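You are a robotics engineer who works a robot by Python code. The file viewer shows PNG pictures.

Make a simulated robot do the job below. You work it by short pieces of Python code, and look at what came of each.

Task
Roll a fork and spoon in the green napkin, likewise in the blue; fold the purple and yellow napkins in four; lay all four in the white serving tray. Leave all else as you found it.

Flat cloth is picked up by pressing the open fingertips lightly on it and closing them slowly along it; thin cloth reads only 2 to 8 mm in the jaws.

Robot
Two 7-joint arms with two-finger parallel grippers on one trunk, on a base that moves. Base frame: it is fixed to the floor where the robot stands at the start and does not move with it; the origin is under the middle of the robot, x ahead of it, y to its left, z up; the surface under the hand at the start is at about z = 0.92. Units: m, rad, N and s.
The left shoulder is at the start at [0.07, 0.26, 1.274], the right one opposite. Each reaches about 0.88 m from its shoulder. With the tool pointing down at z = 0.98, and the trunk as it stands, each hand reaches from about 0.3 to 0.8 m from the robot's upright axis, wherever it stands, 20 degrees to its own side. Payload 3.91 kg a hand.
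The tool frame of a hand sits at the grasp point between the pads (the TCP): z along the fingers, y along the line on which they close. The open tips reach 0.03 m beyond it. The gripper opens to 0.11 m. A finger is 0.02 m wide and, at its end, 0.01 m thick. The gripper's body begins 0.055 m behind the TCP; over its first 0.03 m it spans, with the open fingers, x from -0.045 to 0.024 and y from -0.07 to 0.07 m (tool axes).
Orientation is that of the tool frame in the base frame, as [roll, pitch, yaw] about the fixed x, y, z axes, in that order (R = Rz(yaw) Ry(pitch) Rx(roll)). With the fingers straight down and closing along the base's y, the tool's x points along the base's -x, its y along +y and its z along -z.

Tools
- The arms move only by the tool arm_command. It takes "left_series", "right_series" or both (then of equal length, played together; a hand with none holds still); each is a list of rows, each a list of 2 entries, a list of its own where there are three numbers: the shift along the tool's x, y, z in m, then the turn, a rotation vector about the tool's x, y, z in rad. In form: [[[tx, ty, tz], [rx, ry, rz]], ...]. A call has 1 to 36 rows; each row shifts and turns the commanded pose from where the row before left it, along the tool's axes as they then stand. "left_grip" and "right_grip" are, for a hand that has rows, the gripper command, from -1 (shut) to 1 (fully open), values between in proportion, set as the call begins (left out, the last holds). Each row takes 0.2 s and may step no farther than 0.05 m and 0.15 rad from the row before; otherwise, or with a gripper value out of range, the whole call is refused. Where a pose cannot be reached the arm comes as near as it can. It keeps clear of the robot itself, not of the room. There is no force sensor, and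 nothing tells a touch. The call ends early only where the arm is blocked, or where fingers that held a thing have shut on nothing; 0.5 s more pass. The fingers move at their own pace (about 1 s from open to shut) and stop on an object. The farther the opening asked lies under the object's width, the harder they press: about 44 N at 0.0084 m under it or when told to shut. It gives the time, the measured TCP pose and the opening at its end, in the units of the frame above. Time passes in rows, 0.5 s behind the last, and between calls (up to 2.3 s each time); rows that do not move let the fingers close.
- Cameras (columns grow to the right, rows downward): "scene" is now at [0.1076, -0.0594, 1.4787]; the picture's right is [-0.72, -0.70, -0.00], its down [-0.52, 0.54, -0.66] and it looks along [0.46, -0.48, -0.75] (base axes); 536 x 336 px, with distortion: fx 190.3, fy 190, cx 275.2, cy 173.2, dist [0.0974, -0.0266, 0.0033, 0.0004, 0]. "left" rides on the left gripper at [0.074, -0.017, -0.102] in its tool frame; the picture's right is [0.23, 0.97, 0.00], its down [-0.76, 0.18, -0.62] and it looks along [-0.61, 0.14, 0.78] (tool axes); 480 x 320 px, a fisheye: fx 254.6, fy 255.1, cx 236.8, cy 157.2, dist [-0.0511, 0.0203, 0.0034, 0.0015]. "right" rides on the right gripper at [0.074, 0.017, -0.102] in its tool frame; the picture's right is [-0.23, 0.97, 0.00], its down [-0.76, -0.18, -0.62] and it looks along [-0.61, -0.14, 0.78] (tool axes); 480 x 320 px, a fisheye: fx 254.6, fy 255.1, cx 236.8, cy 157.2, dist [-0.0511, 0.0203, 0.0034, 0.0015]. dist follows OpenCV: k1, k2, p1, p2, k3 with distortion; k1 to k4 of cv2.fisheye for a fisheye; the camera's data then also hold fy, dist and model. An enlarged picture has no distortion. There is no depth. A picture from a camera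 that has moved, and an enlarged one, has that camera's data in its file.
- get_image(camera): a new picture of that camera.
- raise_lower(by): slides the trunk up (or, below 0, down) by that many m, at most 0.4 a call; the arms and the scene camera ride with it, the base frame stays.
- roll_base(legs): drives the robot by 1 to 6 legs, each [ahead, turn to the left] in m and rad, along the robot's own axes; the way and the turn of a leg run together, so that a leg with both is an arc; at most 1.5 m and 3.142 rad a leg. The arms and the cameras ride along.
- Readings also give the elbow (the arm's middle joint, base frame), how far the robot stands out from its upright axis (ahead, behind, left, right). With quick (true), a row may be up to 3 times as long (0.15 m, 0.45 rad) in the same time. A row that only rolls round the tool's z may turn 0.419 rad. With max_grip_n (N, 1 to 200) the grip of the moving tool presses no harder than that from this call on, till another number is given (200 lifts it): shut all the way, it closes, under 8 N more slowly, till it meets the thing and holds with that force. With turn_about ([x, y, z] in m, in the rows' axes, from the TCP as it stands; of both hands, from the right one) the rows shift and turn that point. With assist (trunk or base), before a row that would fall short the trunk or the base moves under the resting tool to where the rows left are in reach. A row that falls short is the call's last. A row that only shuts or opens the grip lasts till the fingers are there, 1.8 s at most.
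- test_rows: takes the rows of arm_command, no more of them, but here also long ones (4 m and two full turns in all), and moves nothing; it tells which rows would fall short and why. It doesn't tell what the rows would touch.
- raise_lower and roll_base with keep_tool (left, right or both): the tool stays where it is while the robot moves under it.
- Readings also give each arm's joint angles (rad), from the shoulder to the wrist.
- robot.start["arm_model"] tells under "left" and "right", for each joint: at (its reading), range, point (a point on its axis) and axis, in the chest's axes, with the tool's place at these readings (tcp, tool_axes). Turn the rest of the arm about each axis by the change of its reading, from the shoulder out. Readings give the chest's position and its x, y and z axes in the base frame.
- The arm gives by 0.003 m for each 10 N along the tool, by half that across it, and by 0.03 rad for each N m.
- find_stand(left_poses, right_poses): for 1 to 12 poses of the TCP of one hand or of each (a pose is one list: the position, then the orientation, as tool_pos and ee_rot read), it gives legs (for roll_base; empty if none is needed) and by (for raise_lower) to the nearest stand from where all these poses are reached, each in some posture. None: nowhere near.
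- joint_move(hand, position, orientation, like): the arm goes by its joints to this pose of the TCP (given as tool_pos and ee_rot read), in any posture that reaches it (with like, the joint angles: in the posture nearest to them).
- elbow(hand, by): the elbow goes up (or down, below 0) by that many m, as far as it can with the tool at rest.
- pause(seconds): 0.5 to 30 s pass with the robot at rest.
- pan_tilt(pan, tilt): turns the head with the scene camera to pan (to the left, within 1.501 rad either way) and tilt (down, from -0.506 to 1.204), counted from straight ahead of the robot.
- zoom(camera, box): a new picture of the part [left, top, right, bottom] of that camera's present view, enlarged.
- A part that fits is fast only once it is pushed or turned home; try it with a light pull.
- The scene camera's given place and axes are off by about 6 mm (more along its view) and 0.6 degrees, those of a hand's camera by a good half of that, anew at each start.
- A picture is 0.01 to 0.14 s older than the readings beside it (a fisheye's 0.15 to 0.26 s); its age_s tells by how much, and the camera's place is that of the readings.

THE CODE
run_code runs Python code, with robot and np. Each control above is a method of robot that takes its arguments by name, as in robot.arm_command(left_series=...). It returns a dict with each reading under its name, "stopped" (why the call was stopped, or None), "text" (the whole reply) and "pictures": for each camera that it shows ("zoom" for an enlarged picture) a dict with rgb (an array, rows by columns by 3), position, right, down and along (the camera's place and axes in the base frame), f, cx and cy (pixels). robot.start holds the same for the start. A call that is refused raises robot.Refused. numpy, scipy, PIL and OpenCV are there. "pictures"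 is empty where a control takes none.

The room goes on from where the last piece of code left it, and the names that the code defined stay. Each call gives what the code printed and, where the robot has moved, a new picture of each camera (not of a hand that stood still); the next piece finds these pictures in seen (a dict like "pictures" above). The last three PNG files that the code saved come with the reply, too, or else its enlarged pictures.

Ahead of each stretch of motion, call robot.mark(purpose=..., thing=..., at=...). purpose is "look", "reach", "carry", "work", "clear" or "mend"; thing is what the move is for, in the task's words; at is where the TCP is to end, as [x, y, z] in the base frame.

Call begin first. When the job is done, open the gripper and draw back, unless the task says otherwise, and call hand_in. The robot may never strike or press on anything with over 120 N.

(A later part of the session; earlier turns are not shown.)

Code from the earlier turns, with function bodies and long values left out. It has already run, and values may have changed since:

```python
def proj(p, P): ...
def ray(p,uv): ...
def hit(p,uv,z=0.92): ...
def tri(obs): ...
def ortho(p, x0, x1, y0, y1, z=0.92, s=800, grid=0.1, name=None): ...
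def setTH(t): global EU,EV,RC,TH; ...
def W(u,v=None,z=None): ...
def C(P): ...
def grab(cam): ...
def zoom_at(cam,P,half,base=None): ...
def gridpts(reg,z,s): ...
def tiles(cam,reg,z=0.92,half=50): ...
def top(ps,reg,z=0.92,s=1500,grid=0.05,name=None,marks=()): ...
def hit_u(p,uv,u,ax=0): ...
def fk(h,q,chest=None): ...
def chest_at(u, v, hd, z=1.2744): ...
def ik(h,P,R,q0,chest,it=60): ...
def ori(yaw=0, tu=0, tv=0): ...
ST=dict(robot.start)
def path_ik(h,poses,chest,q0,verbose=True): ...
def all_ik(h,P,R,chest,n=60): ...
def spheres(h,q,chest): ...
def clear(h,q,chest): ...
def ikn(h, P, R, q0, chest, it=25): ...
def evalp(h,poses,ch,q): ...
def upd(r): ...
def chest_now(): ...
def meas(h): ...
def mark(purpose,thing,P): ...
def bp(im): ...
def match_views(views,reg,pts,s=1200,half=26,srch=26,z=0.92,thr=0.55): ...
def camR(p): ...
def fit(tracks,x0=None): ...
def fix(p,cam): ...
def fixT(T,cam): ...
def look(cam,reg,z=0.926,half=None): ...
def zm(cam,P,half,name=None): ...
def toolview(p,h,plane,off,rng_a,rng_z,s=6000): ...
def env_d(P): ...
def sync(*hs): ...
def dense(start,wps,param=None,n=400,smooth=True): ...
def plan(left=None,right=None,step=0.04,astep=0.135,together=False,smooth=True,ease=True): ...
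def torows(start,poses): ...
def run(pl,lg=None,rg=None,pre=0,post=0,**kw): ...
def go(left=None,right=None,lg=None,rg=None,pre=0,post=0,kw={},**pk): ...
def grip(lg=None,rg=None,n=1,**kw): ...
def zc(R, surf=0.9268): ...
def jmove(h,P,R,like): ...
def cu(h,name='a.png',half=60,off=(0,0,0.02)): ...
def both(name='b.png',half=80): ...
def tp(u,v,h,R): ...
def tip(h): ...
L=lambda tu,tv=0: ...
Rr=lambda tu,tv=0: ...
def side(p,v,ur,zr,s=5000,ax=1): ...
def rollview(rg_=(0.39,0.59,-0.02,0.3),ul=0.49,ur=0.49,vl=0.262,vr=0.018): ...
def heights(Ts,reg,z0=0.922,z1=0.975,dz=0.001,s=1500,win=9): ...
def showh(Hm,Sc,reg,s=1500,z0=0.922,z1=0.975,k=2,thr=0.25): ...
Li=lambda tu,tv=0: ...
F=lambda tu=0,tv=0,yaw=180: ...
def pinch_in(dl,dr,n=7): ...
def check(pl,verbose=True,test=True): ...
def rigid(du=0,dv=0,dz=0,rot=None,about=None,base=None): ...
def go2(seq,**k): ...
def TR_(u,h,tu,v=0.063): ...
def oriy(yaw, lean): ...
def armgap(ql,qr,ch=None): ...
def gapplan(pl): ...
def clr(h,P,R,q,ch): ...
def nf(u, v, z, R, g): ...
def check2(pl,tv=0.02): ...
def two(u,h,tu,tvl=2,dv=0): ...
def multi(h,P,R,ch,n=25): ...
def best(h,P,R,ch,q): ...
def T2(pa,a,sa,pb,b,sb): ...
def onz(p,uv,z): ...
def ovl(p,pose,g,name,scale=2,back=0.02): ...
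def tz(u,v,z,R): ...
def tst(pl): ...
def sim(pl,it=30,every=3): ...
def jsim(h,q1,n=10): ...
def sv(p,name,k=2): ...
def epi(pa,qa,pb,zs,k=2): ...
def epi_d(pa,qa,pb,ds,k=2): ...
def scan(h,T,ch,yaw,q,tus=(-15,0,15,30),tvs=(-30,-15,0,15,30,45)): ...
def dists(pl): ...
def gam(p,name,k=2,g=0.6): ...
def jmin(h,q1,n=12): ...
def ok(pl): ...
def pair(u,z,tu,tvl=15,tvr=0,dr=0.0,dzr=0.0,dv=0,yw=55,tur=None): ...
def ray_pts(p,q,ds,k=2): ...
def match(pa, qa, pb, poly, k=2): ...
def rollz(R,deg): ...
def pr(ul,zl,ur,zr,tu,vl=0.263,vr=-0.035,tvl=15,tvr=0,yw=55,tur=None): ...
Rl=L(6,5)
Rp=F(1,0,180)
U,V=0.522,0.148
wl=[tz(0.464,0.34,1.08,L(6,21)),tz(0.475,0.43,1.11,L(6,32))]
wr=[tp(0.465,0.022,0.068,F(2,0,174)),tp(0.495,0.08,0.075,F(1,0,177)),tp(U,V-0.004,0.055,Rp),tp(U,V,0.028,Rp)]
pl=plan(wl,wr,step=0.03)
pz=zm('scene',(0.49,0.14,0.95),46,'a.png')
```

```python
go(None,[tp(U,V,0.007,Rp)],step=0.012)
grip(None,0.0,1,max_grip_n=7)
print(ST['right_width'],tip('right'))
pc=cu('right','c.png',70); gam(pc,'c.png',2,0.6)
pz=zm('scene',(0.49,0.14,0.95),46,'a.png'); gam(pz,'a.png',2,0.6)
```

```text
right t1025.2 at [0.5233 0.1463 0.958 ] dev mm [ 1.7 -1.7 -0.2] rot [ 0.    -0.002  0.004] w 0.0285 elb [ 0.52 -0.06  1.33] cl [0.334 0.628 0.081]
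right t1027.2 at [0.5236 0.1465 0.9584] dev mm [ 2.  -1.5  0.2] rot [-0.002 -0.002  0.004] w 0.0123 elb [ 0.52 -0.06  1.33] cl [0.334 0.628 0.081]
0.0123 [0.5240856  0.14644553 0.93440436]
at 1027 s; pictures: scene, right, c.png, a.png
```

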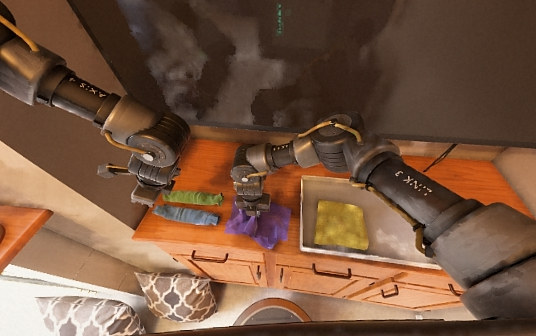

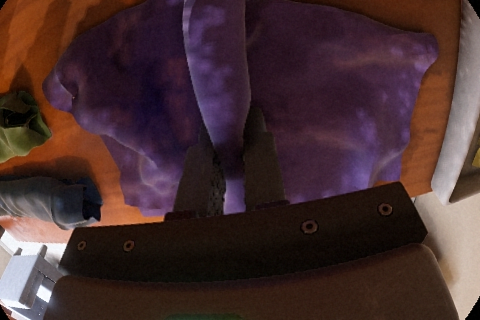

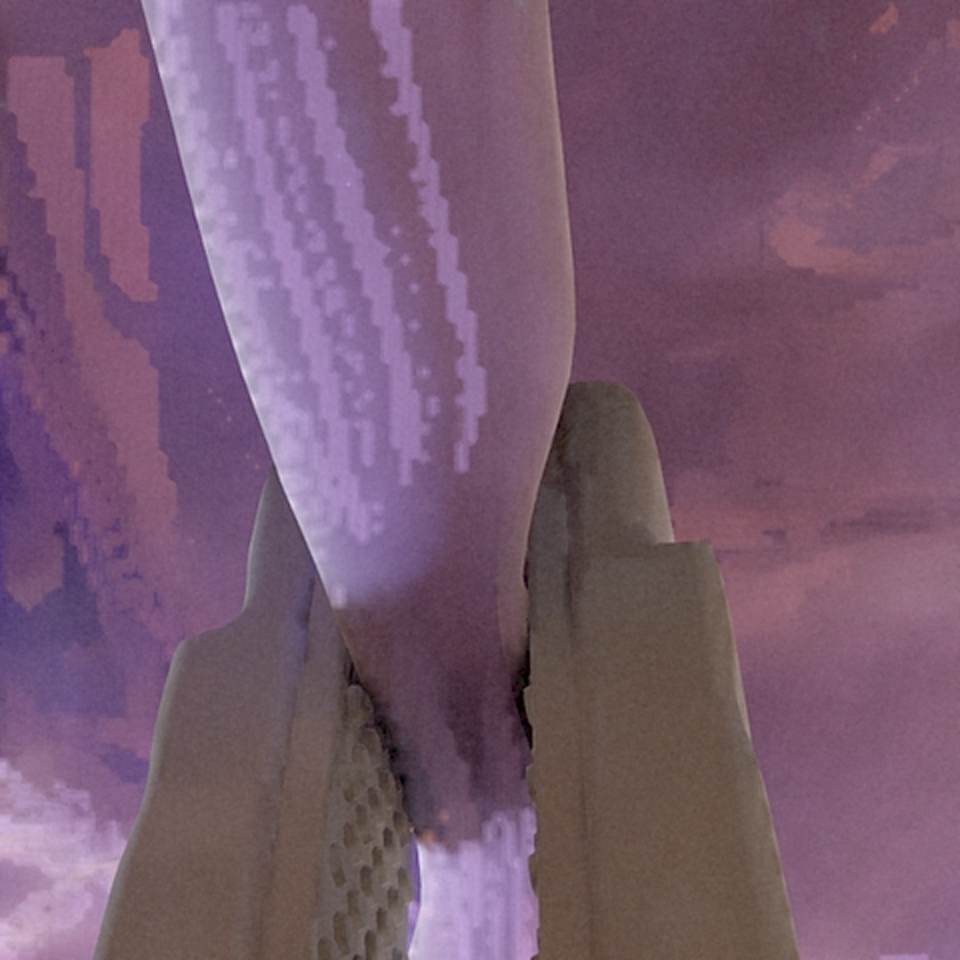

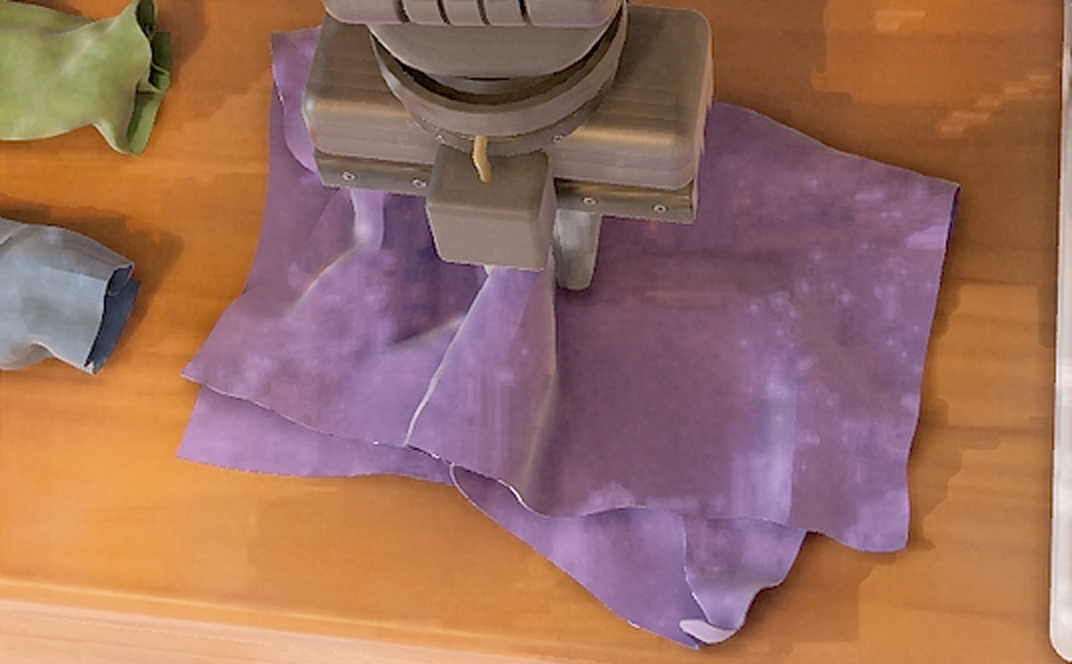

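```python
mark('work','purple napkin',(U,V,1.0))
grip(None,0.0,1,max_grip_n=44)
print(ST['right_width'])
go(None,[tp(U,V,0.045,Rp)],step=0.012)
pc=cu('right','c.png',110)
pz=zm('scene',(0.48,0.14,0.95),38,'a.png'); gam(pz,'a.png',2,0.6)
```

```text
right t1028.1 at [0.5232 0.1457 0.9581] dev mm [ 1.6 -2.3 -0.1] rot [-0.002  0.     0.002] w 0.0096 elb [ 0.52 -0.06  1.33] cl [0.335 0.628 0.08 ]
0.0096
right t1029.4 at [0.5238 0.1462 0.9962] dev mm [ 2.3 -1.8  0. ] rot [-0.002 -0.002  0.002] w 0.0095 elb [ 0.53 -0.07  1.36] cl [0.334 0.628 0.073]
at 1029 s; pictures: scene, right, c.png, a.png
```

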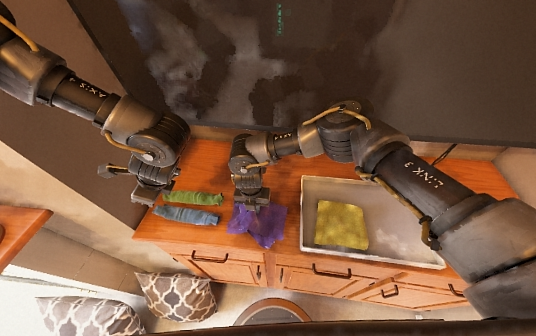

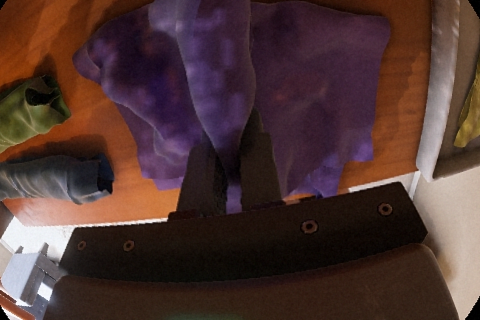

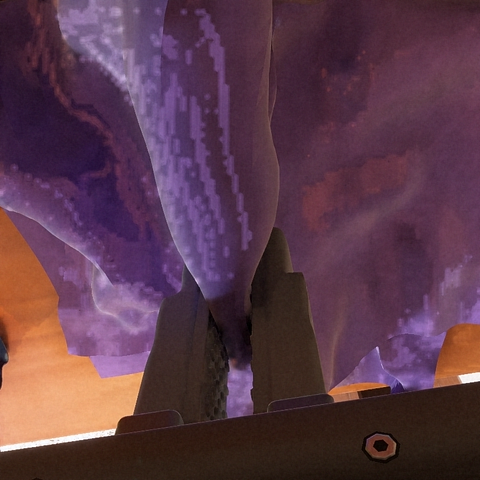

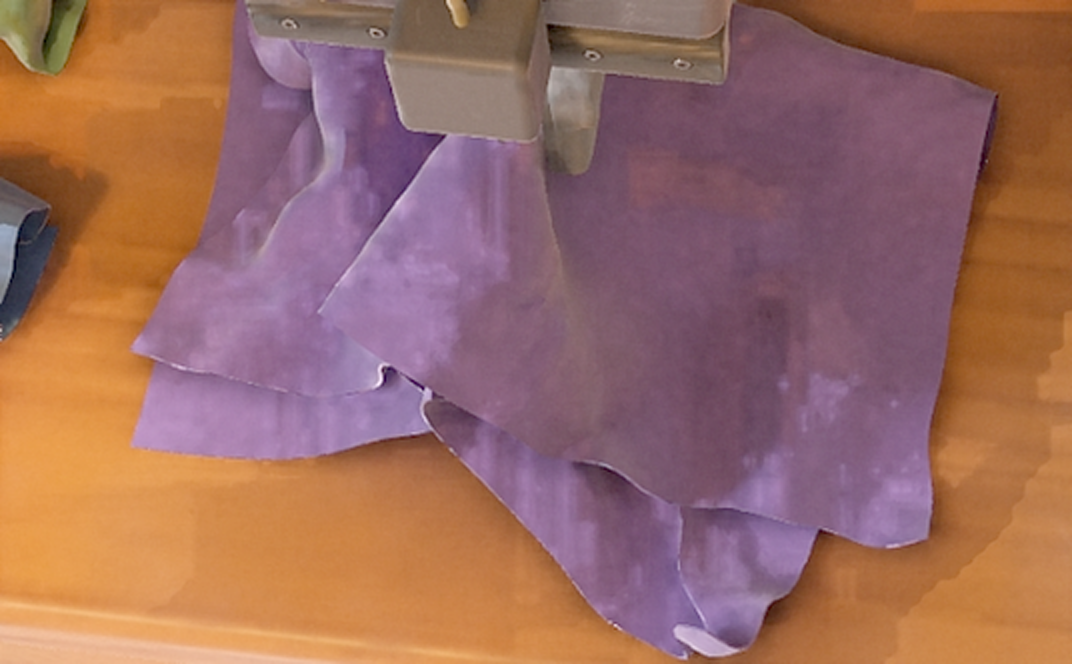

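```python
for n,px,zs in [('low L corner',(133,445),[.927]),('top L corner',(133,348),[.93]),('neck',(430,432),[.928,.945,.96]),('low R',(686,658),[.927]),('top R corner',(927,540),[.93]),('far R',(996,93),[.935])]:
    for z in zs: print(n,np.round(onz(pz,(px[0]/2,px[1]/2),z),3))
print(pz['position'])
pa=zm('scene',(0.45,0.155,0.95),16,'a.png'); gam(pa,'a.png',2,0.55)
pb=zm('right',(0.46,0.12,0.94),90,'b.png'); gam(pb,'b.png',2,0.55)
```

```text
low L corner [0.447 0.24  0.927]
top L corner [0.471 0.246 0.93 ]
neck [0.459 0.164 0.928]
neck [0.453 0.161 0.945]
neck [0.447 0.158 0.96 ]
low R [0.41  0.09  0.927]
top R corner [0.445 0.033 0.93 ]
far R [0.57  0.025 0.935]
[ 0.2047839  -0.04923783  1.60944809]
at 1029 s; pictures: a.png, b.png
```

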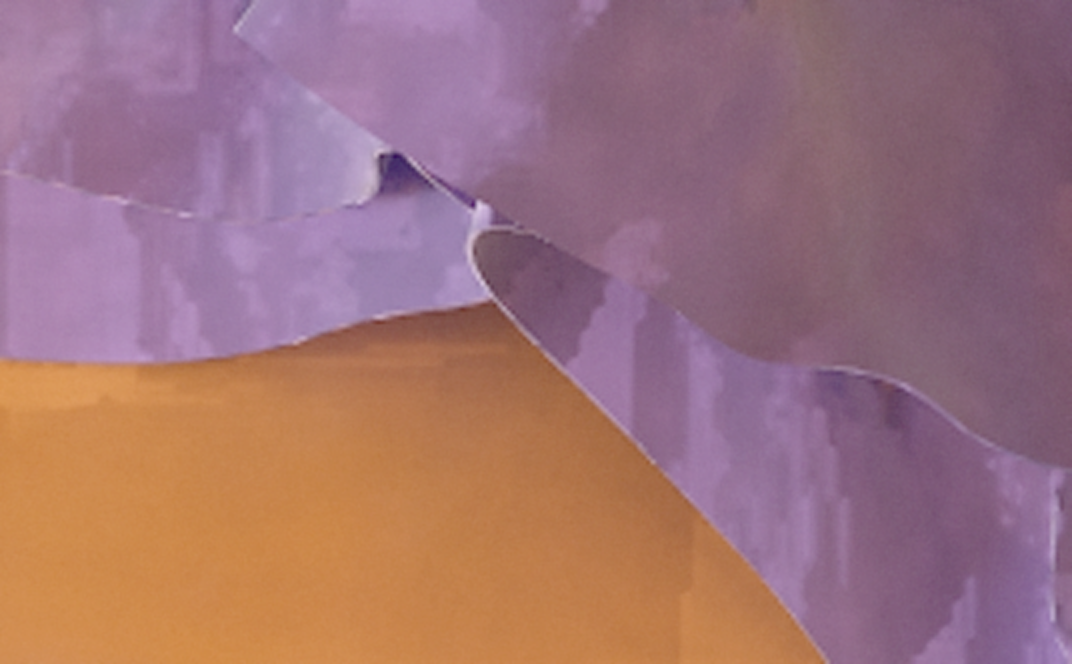

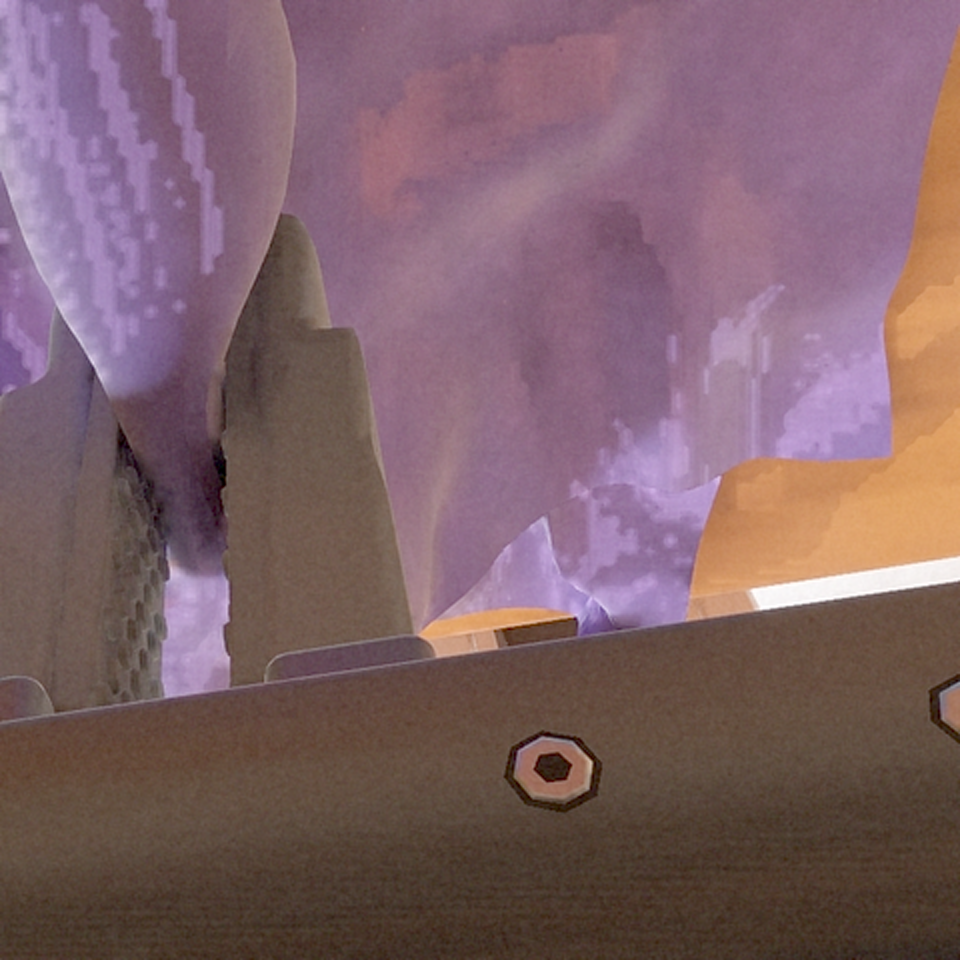

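```python
go(None,[tp(U,V,0.078,Rp)],step=0.012)
pc=cu('right','c.png',130)
pz=zm('scene',(0.48,0.14,0.96),40,'a.png'); gam(pz,'a.png',2,0.6)
```

```text
right t1030.6 at [0.523  0.1465 1.0293] dev mm [ 1.4 -1.5  0.1] rot [-0.002  0.     0.002] w 0.0095 elb [ 0.53 -0.07  1.38] cl [0.334 0.628 0.068]
at 1031 s; pictures: scene, right, c.png, a.png
```

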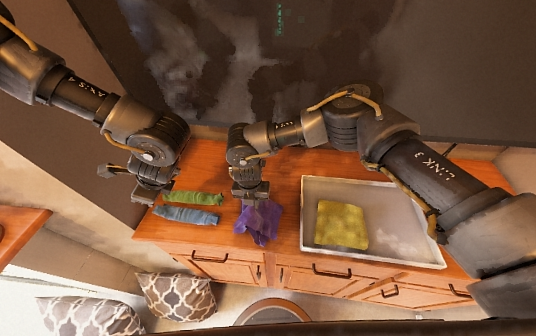

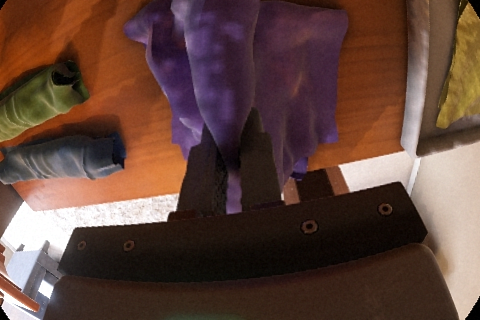

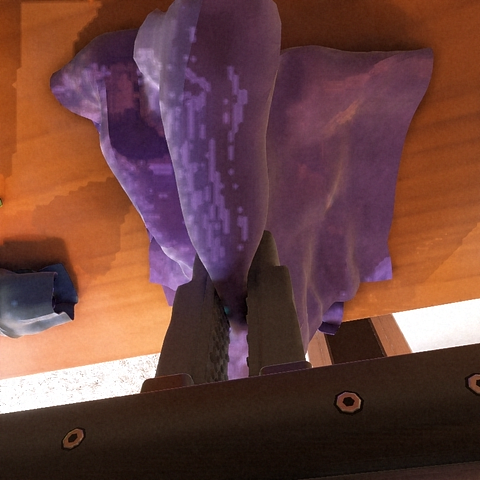

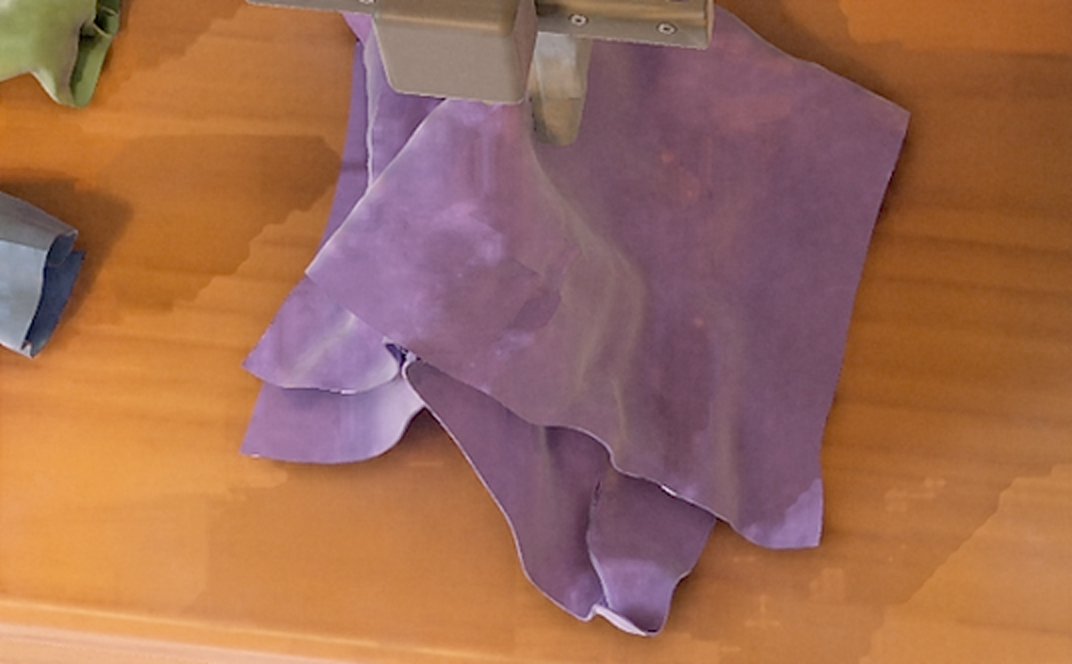

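```python
wr=[tp(U,V-0.004,0.115,Rp),tp(U,V-0.02,0.15,Rp)]
pl=plan(None,wr,step=0.018); print(ok(pl)); check2(pl); gapplan(pl)
run(pl)
pc=cu('right','c.png',130)
pz=zm('scene',(0.49,0.13,1.0),40,'a.png'); gam(pz,'a.png',2,0.6)
```

```text
(True, 'every row is in reach')
right 6 rows; err 0.000 margin 0.21 clear L/R/TV/back [0.333 0.628 0.057 0.298] [0 0 5 5] q [ 1.75 -0.14 -2.    1.63 -1.12  0.13  0.35] elb [ 0.54 -0.09  1.47]
arm gap min 0.038 at row 2, end 0.053
right t1032.3 at [0.5229 0.1265 1.1014] dev mm [ 1.3 -1.5  0.2] rot [-0.002  0.     0.002] w 0.0095 elb [ 0.54 -0.09  1.45] cl [0.354 0.628 0.056]
at 1032 s; pictures: scene, right, c.png, a.png
```

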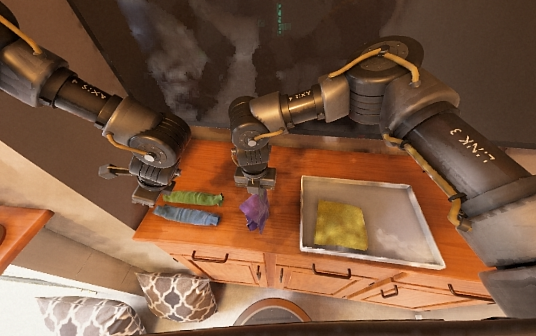

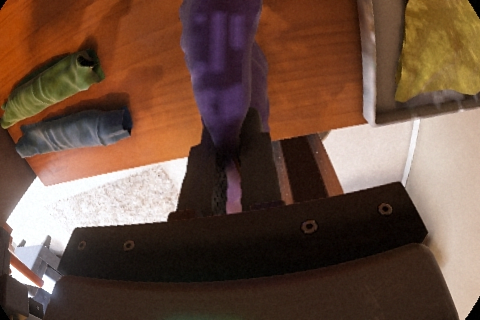

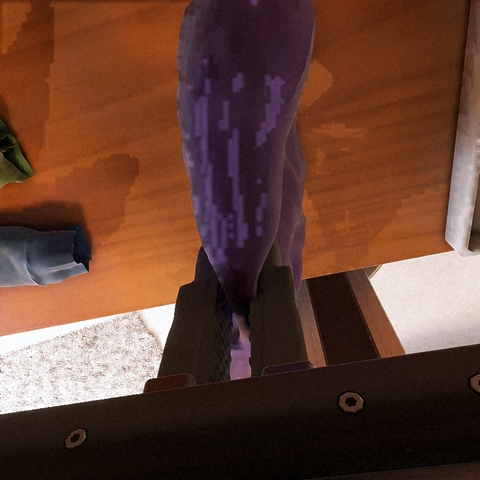

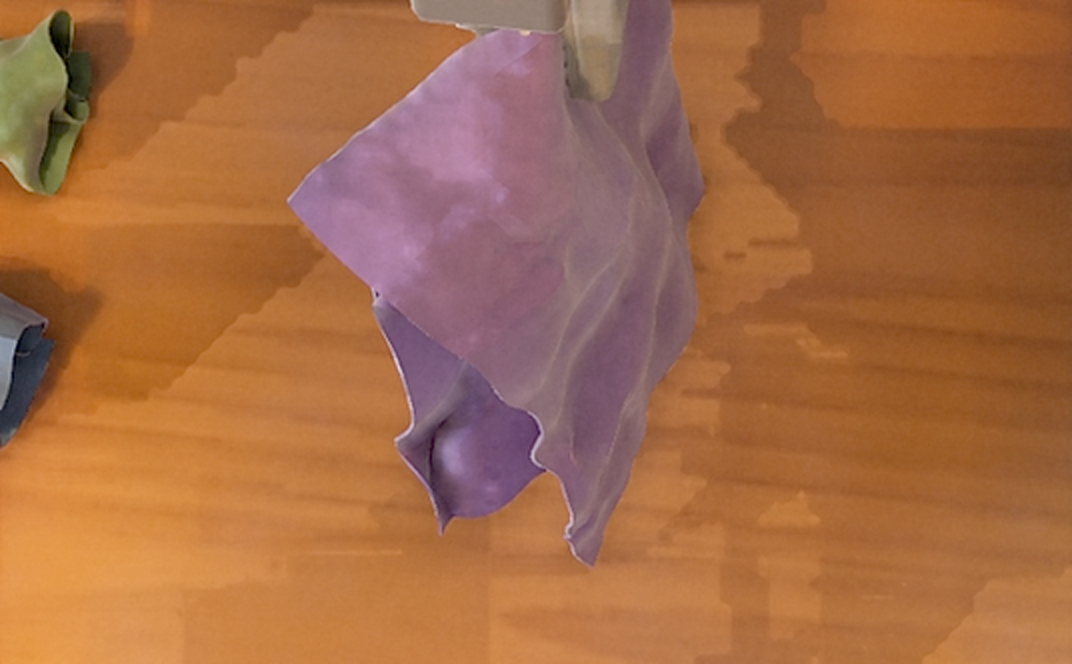

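```python
pa=zm('scene',(0.47,0.14,0.98),22,'a.png'); gam(pa,'a.png',2,0.55)
r=robot.get_image(camera='left')['pictures']['left']; gam(r,'b.png',2,0.6)
for n,px in [('outer R corner',(592,565)),('inner bend',(443,532)),('loop near',(290,200)),('far R',(703,190))]:
    for z in (0.94,0.97,1.0,1.05,1.08): print(n,np.round(onz(pz,(px[0]/2,px[1]/2),z),3),end='; ')
    print()
```

```text
outer R corner [0.452 0.112 0.94 ]; outer R corner [0.441 0.109 0.97 ]; outer R corner [0.43  0.105 1.   ]; outer R corner [0.412 0.1   1.05 ]; outer R corner [0.401 0.097 1.08 ]; 
inner bend [0.457 0.153 0.94 ]; inner bend [0.446 0.148 0.97 ]; inner bend [0.434 0.143 1.   ]; inner bend [0.416 0.134 1.05 ]; inner bend [0.405 0.129 1.08 ]; 
loop near [0.55  0.217 0.94 ]; loop near [0.534 0.209 0.97 ]; loop near [0.519 0.201 1.   ]; loop near [0.493 0.187 1.05 ]; loop near [0.478 0.18  1.08 ]; 
far R [0.567 0.097 0.94 ]; far R [0.551 0.095 0.97 ]; far R [0.535 0.092 1.   ]; far R [0.508 0.088 1.05 ]; far R [0.492 0.085 1.08 ];
at 1034 s; pictures: a.png, b.png
```

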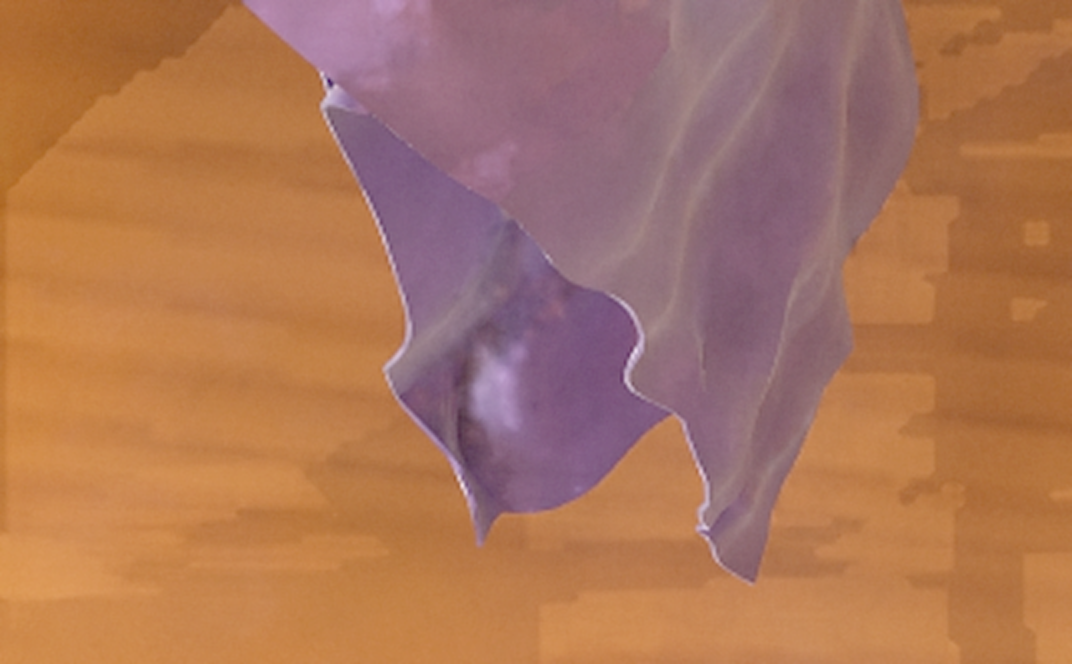

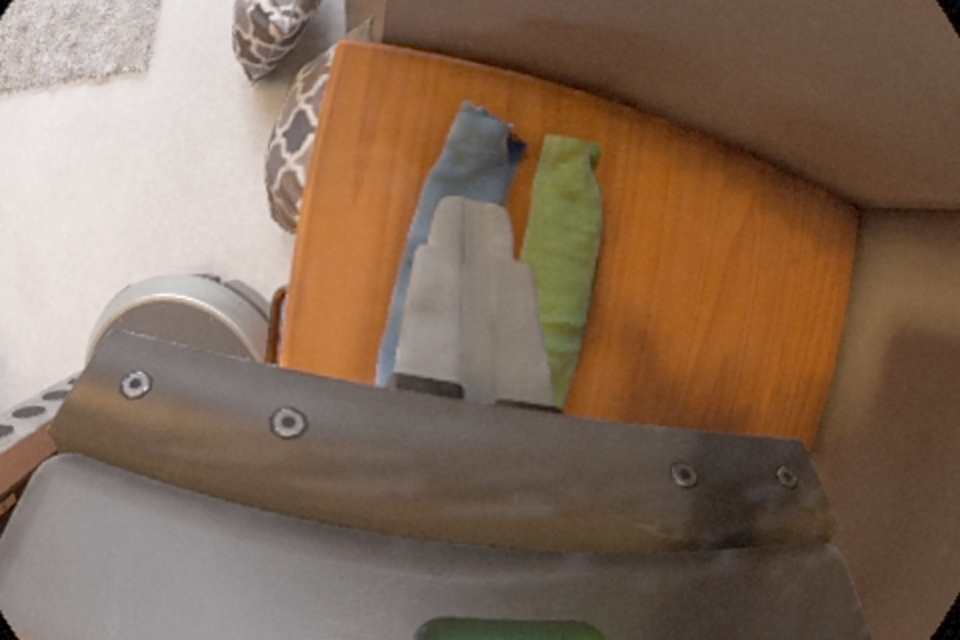

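```python
wA=[tp(0.523,0.06,0.178,F(1,4,180)),tp(0.524,-0.08,0.184,F(2,14,180)),tp(0.525,-0.20,0.18,F(3,28,180)),tp(0.526,-0.255,0.16,F(3,35,180))]
wB=[tp(0.527,-0.285,0.138,F(3,39,180)),tp(0.527,-0.335,0.105,F(3,46,180)),tp(0.527,-0.375,0.068,F(3,49,180))]
wC=[tp(0.527,-0.398,0.03,F(3,48,180))]
pl=plan(None,wA+wB+wC,step=0.035); print(ok(pl)); check2(pl); gapplan(pl); 
try: sim(pl)
except Exception as e: print(e)
```

```text
(True, 'every row is in reach')
right 19 rows; err 0.000 margin 0.23 clear L/R/TV/back [0.369 0.229 0.042 0.284] [ 0 13  3  3] q [ 1.08  1.33 -1.96  1.39 -0.36  0.81 -1.17] elb [ 0.34 -0.56  1.35]
arm gap min 0.071 at row 0, end 0.400
r 0 0.000 0.30 [ 1.78 -0.1  -2.03  1.7  -1.06  0.13  0.38] elb [ 0.54 -0.1   1.48] wr [0.52 0.11 1.3 ] [0.37 0.63 0.06]
r 3 0.000 0.47 [ 1.84  0.22 -2.04  2.05 -0.99 -0.01  0.36] elb [ 0.56 -0.22  1.5 ] wr [ 0.52 -0.01  1.32] [0.47 0.57 0.04]
r 6 0.000 0.27 [ 1.8   0.62 -2.01  2.25 -0.98 -0.12  0.14] elb [ 0.53 -0.37  1.48] wr [ 0.52 -0.13  1.32] [0.59 0.42 0.06]
r 9 0.000 0.24 [ 1.65  1.11 -1.88  2.27 -0.93 -0.04 -0.31] elb [ 0.43 -0.51  1.42] wr [ 0.51 -0.27  1.3 ] [0.7  0.28 0.06]
r 12 0.000 0.46 [ 1.34  1.41 -1.71  2.06 -0.78  0.23 -0.79] elb [ 0.33 -0.57  1.39] wr [ 0.52 -0.4   1.25] [0.75 0.23 0.07]
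r 15 0.000 0.82 [ 1.01  1.44 -1.62  1.69 -0.6   0.6  -1.11] elb [ 0.31 -0.58  1.37] wr [ 0.52 -0.5   1.17] [0.75 0.23 0.11]
r 18 0.000 0.92 [ 0.83  1.33 -1.59  1.37 -0.55  0.79 -1.28] elb [ 0.33 -0.57  1.34] wr [ 0.52 -0.56  1.1 ] [0.75 0.24 0.13]
at 1034 s; pictures: scene
```

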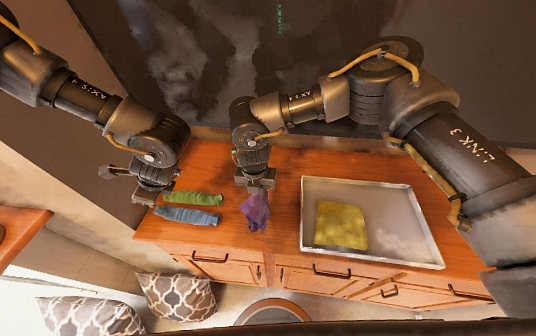

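```python
mark('carry','purple napkin',(0.527,-0.415,0.975))
pl=plan(None,wA,step=0.03)
run(pl)
pc=cu('right','c.png',150)
pz=zm('scene',(0.51,-0.24,1.0),52,'a.png'); gam(pz,'a.png',2,0.6)
```

```text
right t1038.4 at [ 0.5258 -0.2694  1.1092] dev mm [ 1.  -0.6  2.4] rot [-0.006 -0.005  0.001] w 0.0085 elb [ 0.34 -0.57  1.4 ] cl [0.754 0.231 0.061]
at 1039 s; pictures: scene, right, c.png, a.png
```

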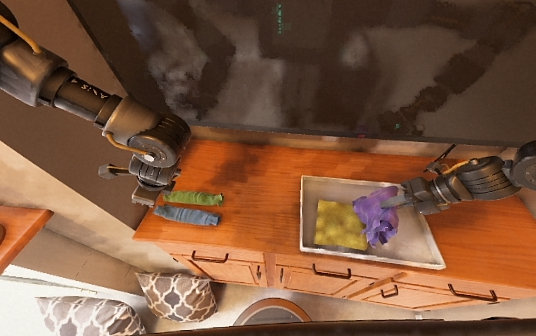

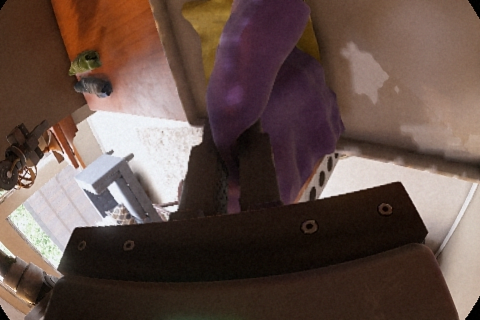

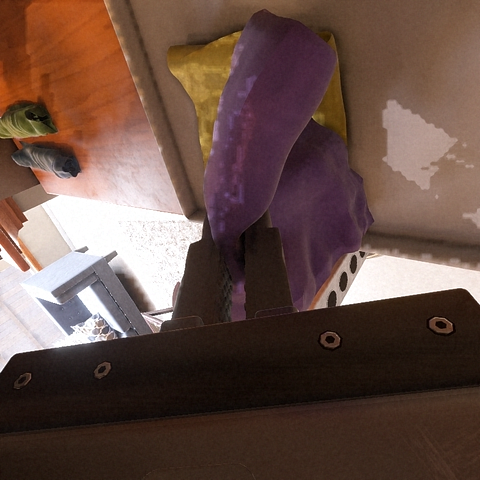

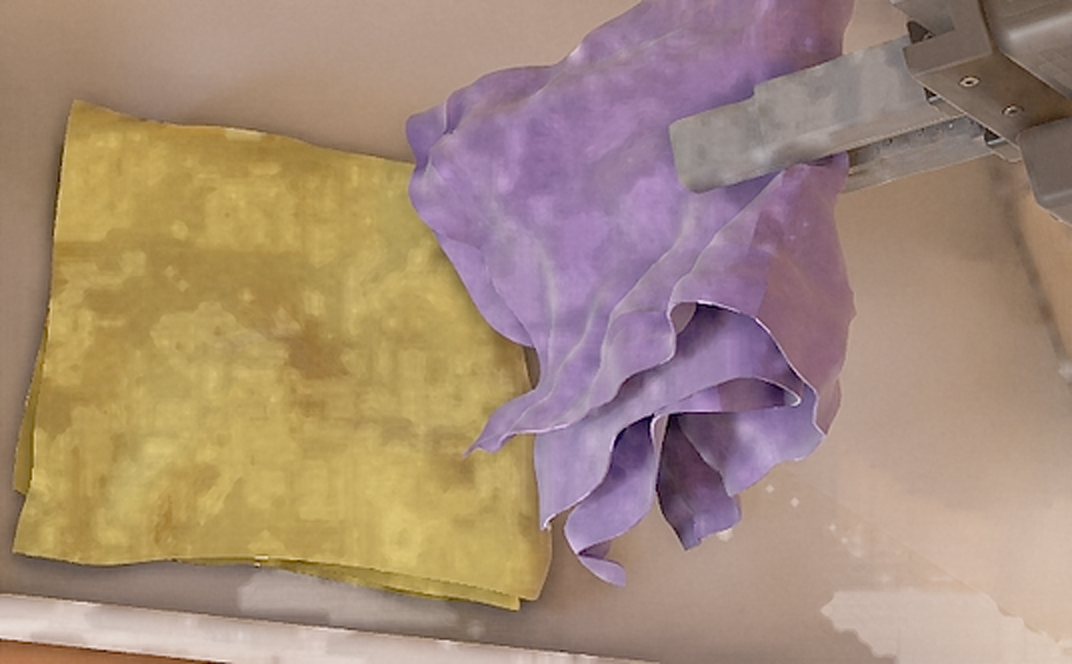

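```python
w0=[tp(0.525,-0.30,0.172,F(2,16,180)),tp(0.525,-0.36,0.172,F(2,0,180))]
w1=[tp(0.525,-0.435,0.165,F(2,-2,180))]
w2=[tp(0.525,-0.43,0.135,F(2,-6,180)),tp(0.526,-0.385,0.108,F(2,-15,180)),tp(0.527,-0.345,0.072,F(3,-27,180)),tp(0.527,-0.315,0.03,F(3,-37,180))]
pl=plan(None,w0+w1+w2,step=0.035); print(ok(pl)); check2(pl); sim(pl,every=2)
```

```text
(True, 'every row is in reach')
right 14 rows; err 0.000 margin 0.08 clear L/R/TV/back [0.64  0.231 0.044 0.286] [13  0 13 13] q [ 1.49  0.38 -2.44  1.87 -1.39 -0.31  0.18] elb [ 0.56 -0.29  1.36]
r 0 0.000 0.39 [ 1.49  1.38 -1.78  2.12 -0.88  0.15 -0.69] elb [ 0.34 -0.57  1.4 ] wr [ 0.52 -0.37  1.27] [0.75 0.23 0.06]
r 2 0.000 0.33 [ 1.68  1.31 -1.86  2.17 -1.14  0.04 -0.57] elb [ 0.37 -0.56  1.42] wr [ 0.52 -0.36  1.3 ] [0.75 0.24 0.06]
r 4 0.000 0.19 [ 1.91  1.24 -2.12  2.17 -1.27 -0.06 -0.52] elb [ 0.38 -0.55  1.45] wr [ 0.52 -0.36  1.31] [0.75 0.25 0.06]
r 6 0.000 0.12 [ 1.93  1.36 -2.13  2.07 -1.35 -0.07 -0.73] elb [ 0.35 -0.57  1.44] wr [ 0.52 -0.42  1.31] [0.75 0.23 0.06]
r 8 0.000 0.17 [ 1.77  1.22 -2.17  2.07 -1.3  -0.25 -0.59] elb [ 0.39 -0.54  1.43] wr [ 0.52 -0.38  1.26] [0.75 0.25 0.06]
r 10 0.000 0.16 [ 1.69  0.84 -2.32  2.1  -1.31 -0.36 -0.16] elb [ 0.49 -0.45  1.43] wr [ 0.52 -0.29  1.22] [0.75 0.34 0.08]
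r 12 0.000 0.10 [ 1.54  0.46 -2.43  1.94 -1.37 -0.34  0.15] elb [ 0.55 -0.32  1.38] wr [ 0.52 -0.2   1.15] [0.66 0.47 0.05]
r 13 0.000 0.09 [ 1.49  0.38 -2.45  1.87 -1.38 -0.31  0.19] elb [ 0.56 -0.29  1.36] wr [ 0.52 -0.19  1.13] [0.64 0.5  0.04]
at 1040 s; pictures: scene
```

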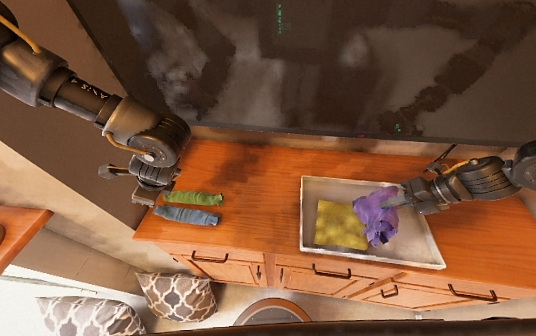

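```python
pl=plan(None,w0,step=0.03)
run(pl)
pc=cu('right','c.png',150)
pz=zm('scene',(0.51,-0.34,1.0),52,'a.png'); gam(pz,'a.png',2,0.6)
```

```text
right t1041.2 at [ 0.5258 -0.3613  1.1259] dev mm [ 1.6 -1.3  2.7] rot [-0.004 -0.002  0.001] w 0.0068 elb [ 0.38 -0.55  1.44] cl [0.754 0.245 0.054]
at 1041 s; pictures: scene, right, c.png, a.png
```

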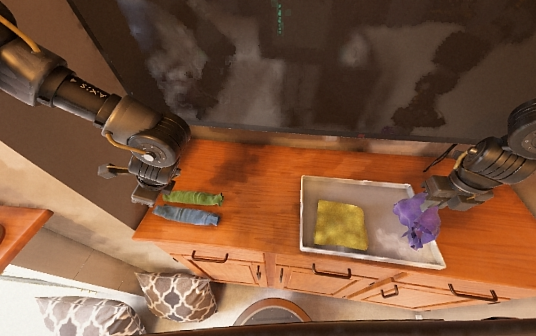

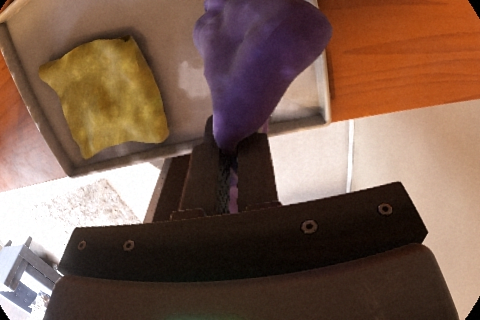

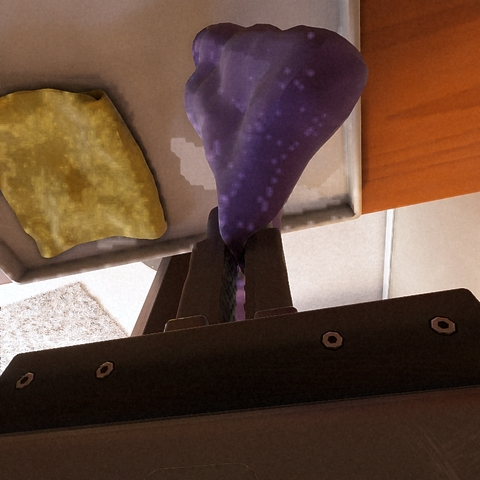

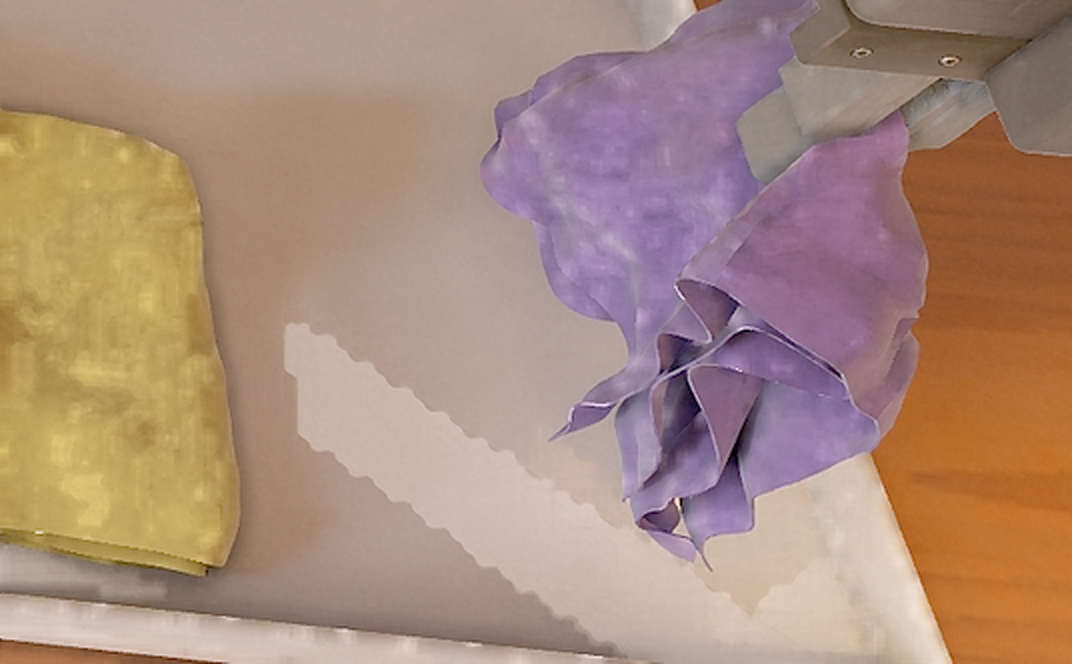

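```python
T=tip('right'); print(T)
def atdist(p,px,d):
    zs=np.linspace(0.92,1.1,181); P=np.array([onz(p,px,z) for z in zs]); e=np.linalg.norm(P-T,axis=1)-d
    i=np.where(np.sign(e[1:])!=np.sign(e[:-1]))[0]
    return np.round(P[i[0]],3) if len(i) else np.round(P[np.argmin(abs(e))],3)
for n,px,d in [('outer L',(552,438),.14),('inner L',(625,498),.14),('inner R',(690,560),.14),('outer R',(710,568),.15),('far L',(485,175),.135),('loop near R',(878,440),.085),('loop near L',(680,285),.08)]:
    print(n,atdist(pz,(px[0]/2,px[1]/2),d))
for v0,tv0 in ((-0.50,-5),(-0.53,-8),(-0.55,-12)):
    w1=[tp(0.525,-0.44,0.178,F(2,-2,180)),tp(0.525,v0,0.172,F(2,tv0,180)),tp(0.525,v0,0.148,F(2,tv0,180))]
    w2=[tp(0.525,-0.44,0.135,F(2,-10,180)),tp(0.526,-0.385,0.108,F(2,-16,180)),tp(0.527,-0.345,0.072,F(3,-27,180)),tp(0.527,-0.315,0.03,F(3,-37,180))]
    pl=plan(None,w1+w2,step=0.035); print(v0,ok(pl)); sim(pl,every=3)
```

```text
[ 0.52664995 -0.36139395  1.10191658]
outer L [ 0.492 -0.351  0.966]
inner L [ 0.471 -0.364  0.973]
inner R [ 0.448 -0.371  0.986]
outer R [ 0.451 -0.384  0.974]
far L [ 0.582 -0.345  0.979]
loop near R [ 0.464 -0.391  1.053]
loop near L [ 0.524 -0.371  1.022]
-0.5 (True, 'every row is in reach')
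r 0 0.000 0.15 [ 1.95  1.27 -2.15  2.15 -1.32 -0.06 -0.57] elb [ 0.37 -0.55  1.45] wr [ 0.52 -0.38  1.32] [0.75 0.24 0.06]
r 3 0.000 0.03 [ 1.96  1.45 -2.09  1.95 -1.44 -0.08 -0.93] elb [ 0.32 -0.58  1.43] wr [ 0.52 -0.47  1.32] [0.75 0.23 0.06]
r 6 0.000 0.12 [ 1.83  1.31 -2.15  2.03 -1.34 -0.22 -0.71] elb [ 0.36 -0.56  1.43] wr [ 0.52 -0.41  1.28] [0.75 0.24 0.06]
r 9 0.000 0.15 [ 1.7   0.84 -2.33  2.1  -1.31 -0.36 -0.15] elb [ 0.49 -0.44  1.43] wr [ 0.52 -0.29  1.22] [0.75 0.35 0.08]
r 12 0.000 0.09 [ 1.5   0.38 -2.45  1.88 -1.38 -0.31  0.19] elb [ 0.56 -0.29  1.36] wr [ 0.52 -0.19  1.13] [0.64 0.5  0.04]
-0.53 (True, 'every row is in reach')
r 0 0.000 0.15 [ 1.94  1.27 -2.15  2.15 -1.32 -0.06 -0.57] elb [ 0.37 -0.55  1.45] wr [ 0.52 -0.38  1.32] [0.75 0.24 0.06]
r 3 0.000 0.03 [ 1.97  1.44 -2.11  1.96 -1.44 -0.08 -0.91] elb [ 0.32 -0.58  1.43] wr [ 0.52 -0.46  1.32] [0.75 0.23 0.06]
r 6 0.000 0.09 [ 1.78  1.44 -2.03  1.88 -1.37 -0.2  -0.98] elb [ 0.32 -0.58  1.42] wr [ 0.52 -0.48  1.28] [0.75 0.23 0.06]
r 9 0.000 0.15 [ 1.81  1.17 -2.23  2.09 -1.32 -0.27 -0.52] elb [ 0.41 -0.53  1.44] wr [ 0.52 -0.37  1.26] [0.75 0.26 0.06]
r 12 0.000 0.13 [ 1.62  0.63 -2.39  2.04 -1.34 -0.37  0.04] elb [ 0.53 -0.38  1.41] wr [ 0.52 -0.24  1.18] [0.71 0.41 0.07]
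r 14 0.000 0.09 [ 1.5   0.38 -2.45  1.88 -1.38 -0.31  0.19] elb [ 0.56 -0.29  1.36] wr [ 0.52 -0.19  1.13] [0.64 0.5  0.04]
-0.55 (True, 'every row is in reach')
r 0 0.000 0.15 [ 1.94  1.27 -2.15  2.15 -1.32 -0.06 -0.57] elb [ 0.37 -0.55  1.45] wr [ 0.52 -0.38  1.32] [0.75 0.24 0.06]
r 3 0.000 0.02 [ 1.98  1.43 -2.12  1.96 -1.44 -0.09 -0.9 ] elb [ 0.32 -0.58  1.43] wr [ 0.52 -0.46  1.32] [0.75 0.23 0.06]
r 6 0.000 0.07 [ 1.78  1.47 -2.02  1.81 -1.4  -0.23 -1.08] elb [ 0.31 -0.58  1.42] wr [ 0.52 -0.5   1.28] [0.75 0.23 0.06]
r 9 0.000 0.12 [ 1.83  1.29 -2.17  2.04 -1.34 -0.23 -0.69] elb [ 0.37 -0.56  1.43] wr [ 0.52 -0.41  1.27] [0.75 0.24 0.06]
r 12 0.000 0.15 [ 1.7   0.83 -2.33  2.1  -1.32 -0.36 -0.15] elb [ 0.5  -0.44  1.43] wr [ 0.52 -0.28  1.22] [0.75 0.35 0.08]
r 15 0.000 0.09 [ 1.5   0.38 -2.45  1.88 -1.38 -0.31  0.19] elb [ 0.56 -0.29  1.36] wr [ 0.52 -0.19  1.13] [0.64 0.5  0.04]
at 1043 s; pictures: scene
```

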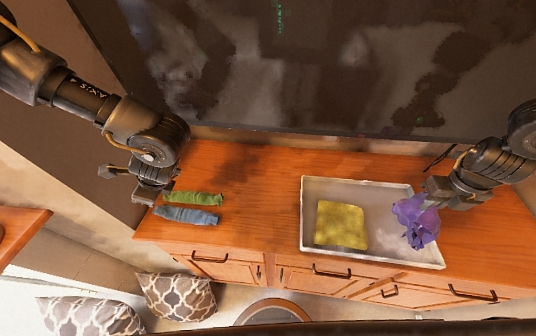

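```python
w1=[tp(0.524,-0.44,0.176,F(2,0,180)),tp(0.523,-0.505,0.168,F(2,-1,180)),tp(0.523,-0.512,0.143,F(2,-3,180)),tp(0.522,-0.47,0.132,F(2,-6,180)),tp(0.521,-0.42,0.118,F(2,-13,180)),tp(0.522,-0.385,0.10,F(2,-21,180))]
pl=plan(None,w1,step=0.022); print(ok(pl)); check2(pl)
mark('carry','purple napkin',(0.53,-0.30,0.975))
run(pl)
pc=cu('right','c.png',150)
pz=zm('scene',(0.51,-0.38,0.98),52,'a.png'); gam(pz,'a.png',2,0.6)
```

```text
(True, 'every row is in reach')
right 16 rows; err 0.000 margin 0.05 clear L/R/TV/back [0.754 0.228 0.056 0.298] [15  9  0  0] q [ 1.71  0.93 -2.29  2.11 -1.35 -0.36 -0.23] elb [ 0.47 -0.47  1.43]
right t1046.4 at [ 0.522  -0.377   1.0524] dev mm [ 0.9 -0.6  2.8] rot [-0.003 -0.004  0.006] w 0.0037 elb [ 0.47 -0.47  1.43] cl [0.755 0.317 0.078]
at 1047 s; pictures: scene, right, c.png, a.png
```

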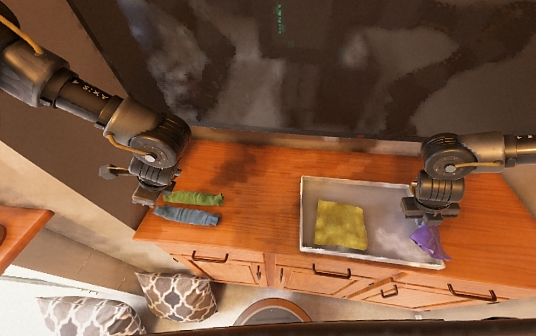

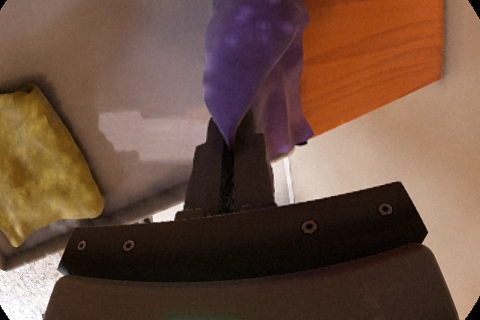

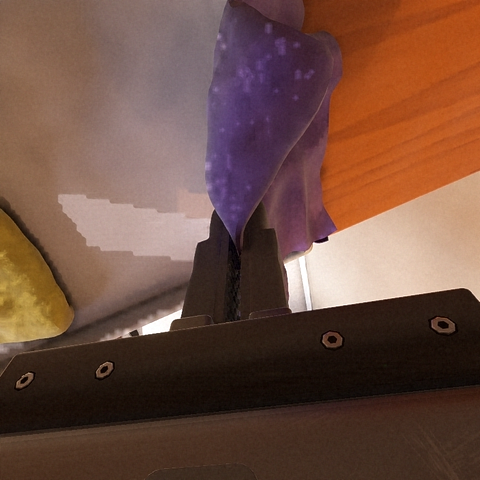

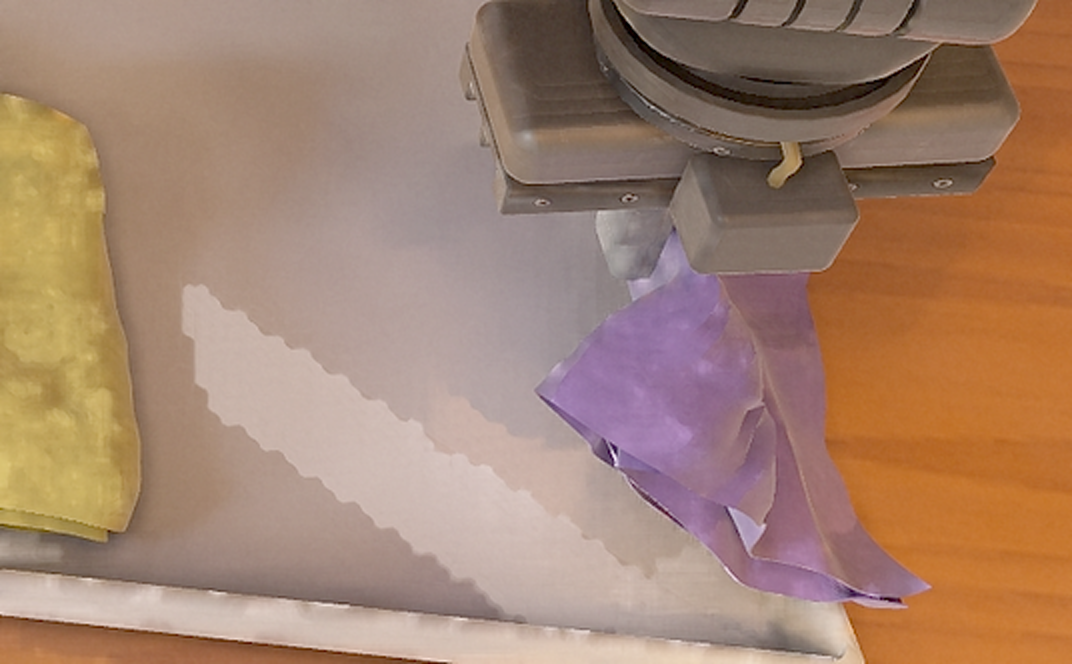

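```python
w2=[tp(0.520,-0.35,0.075,F(5,-30,180)),tp(0.523,-0.332,0.055,F(6,-34,180))]
pl=plan(None,w2,step=0.016); print(ok(pl)); check2(pl)
run(pl)
pc=cu('right','c.png',150)
pz=zm('scene',(0.50,-0.37,0.96),48,'a.png'); gam(pz,'a.png',2,0.6)
```

```text
(True, 'every row is in reach')
right 6 rows; err 0.000 margin 0.08 clear L/R/TV/back [0.668 0.333 0.049 0.291] [5 0 5 5] q [ 1.56  0.47 -2.45  2.01 -1.38 -0.4   0.22] elb [ 0.55 -0.32  1.39]
right t1048.2 at [ 0.5221 -0.3194  1.0041] dev mm [ 1.5 -0.8  2.1] rot [-0.005 -0.004 -0.003] w 0.0037 elb [ 0.55 -0.32  1.39] cl [0.668 0.471 0.048]
at 1048 s; pictures: scene, right, c.png, a.png
```

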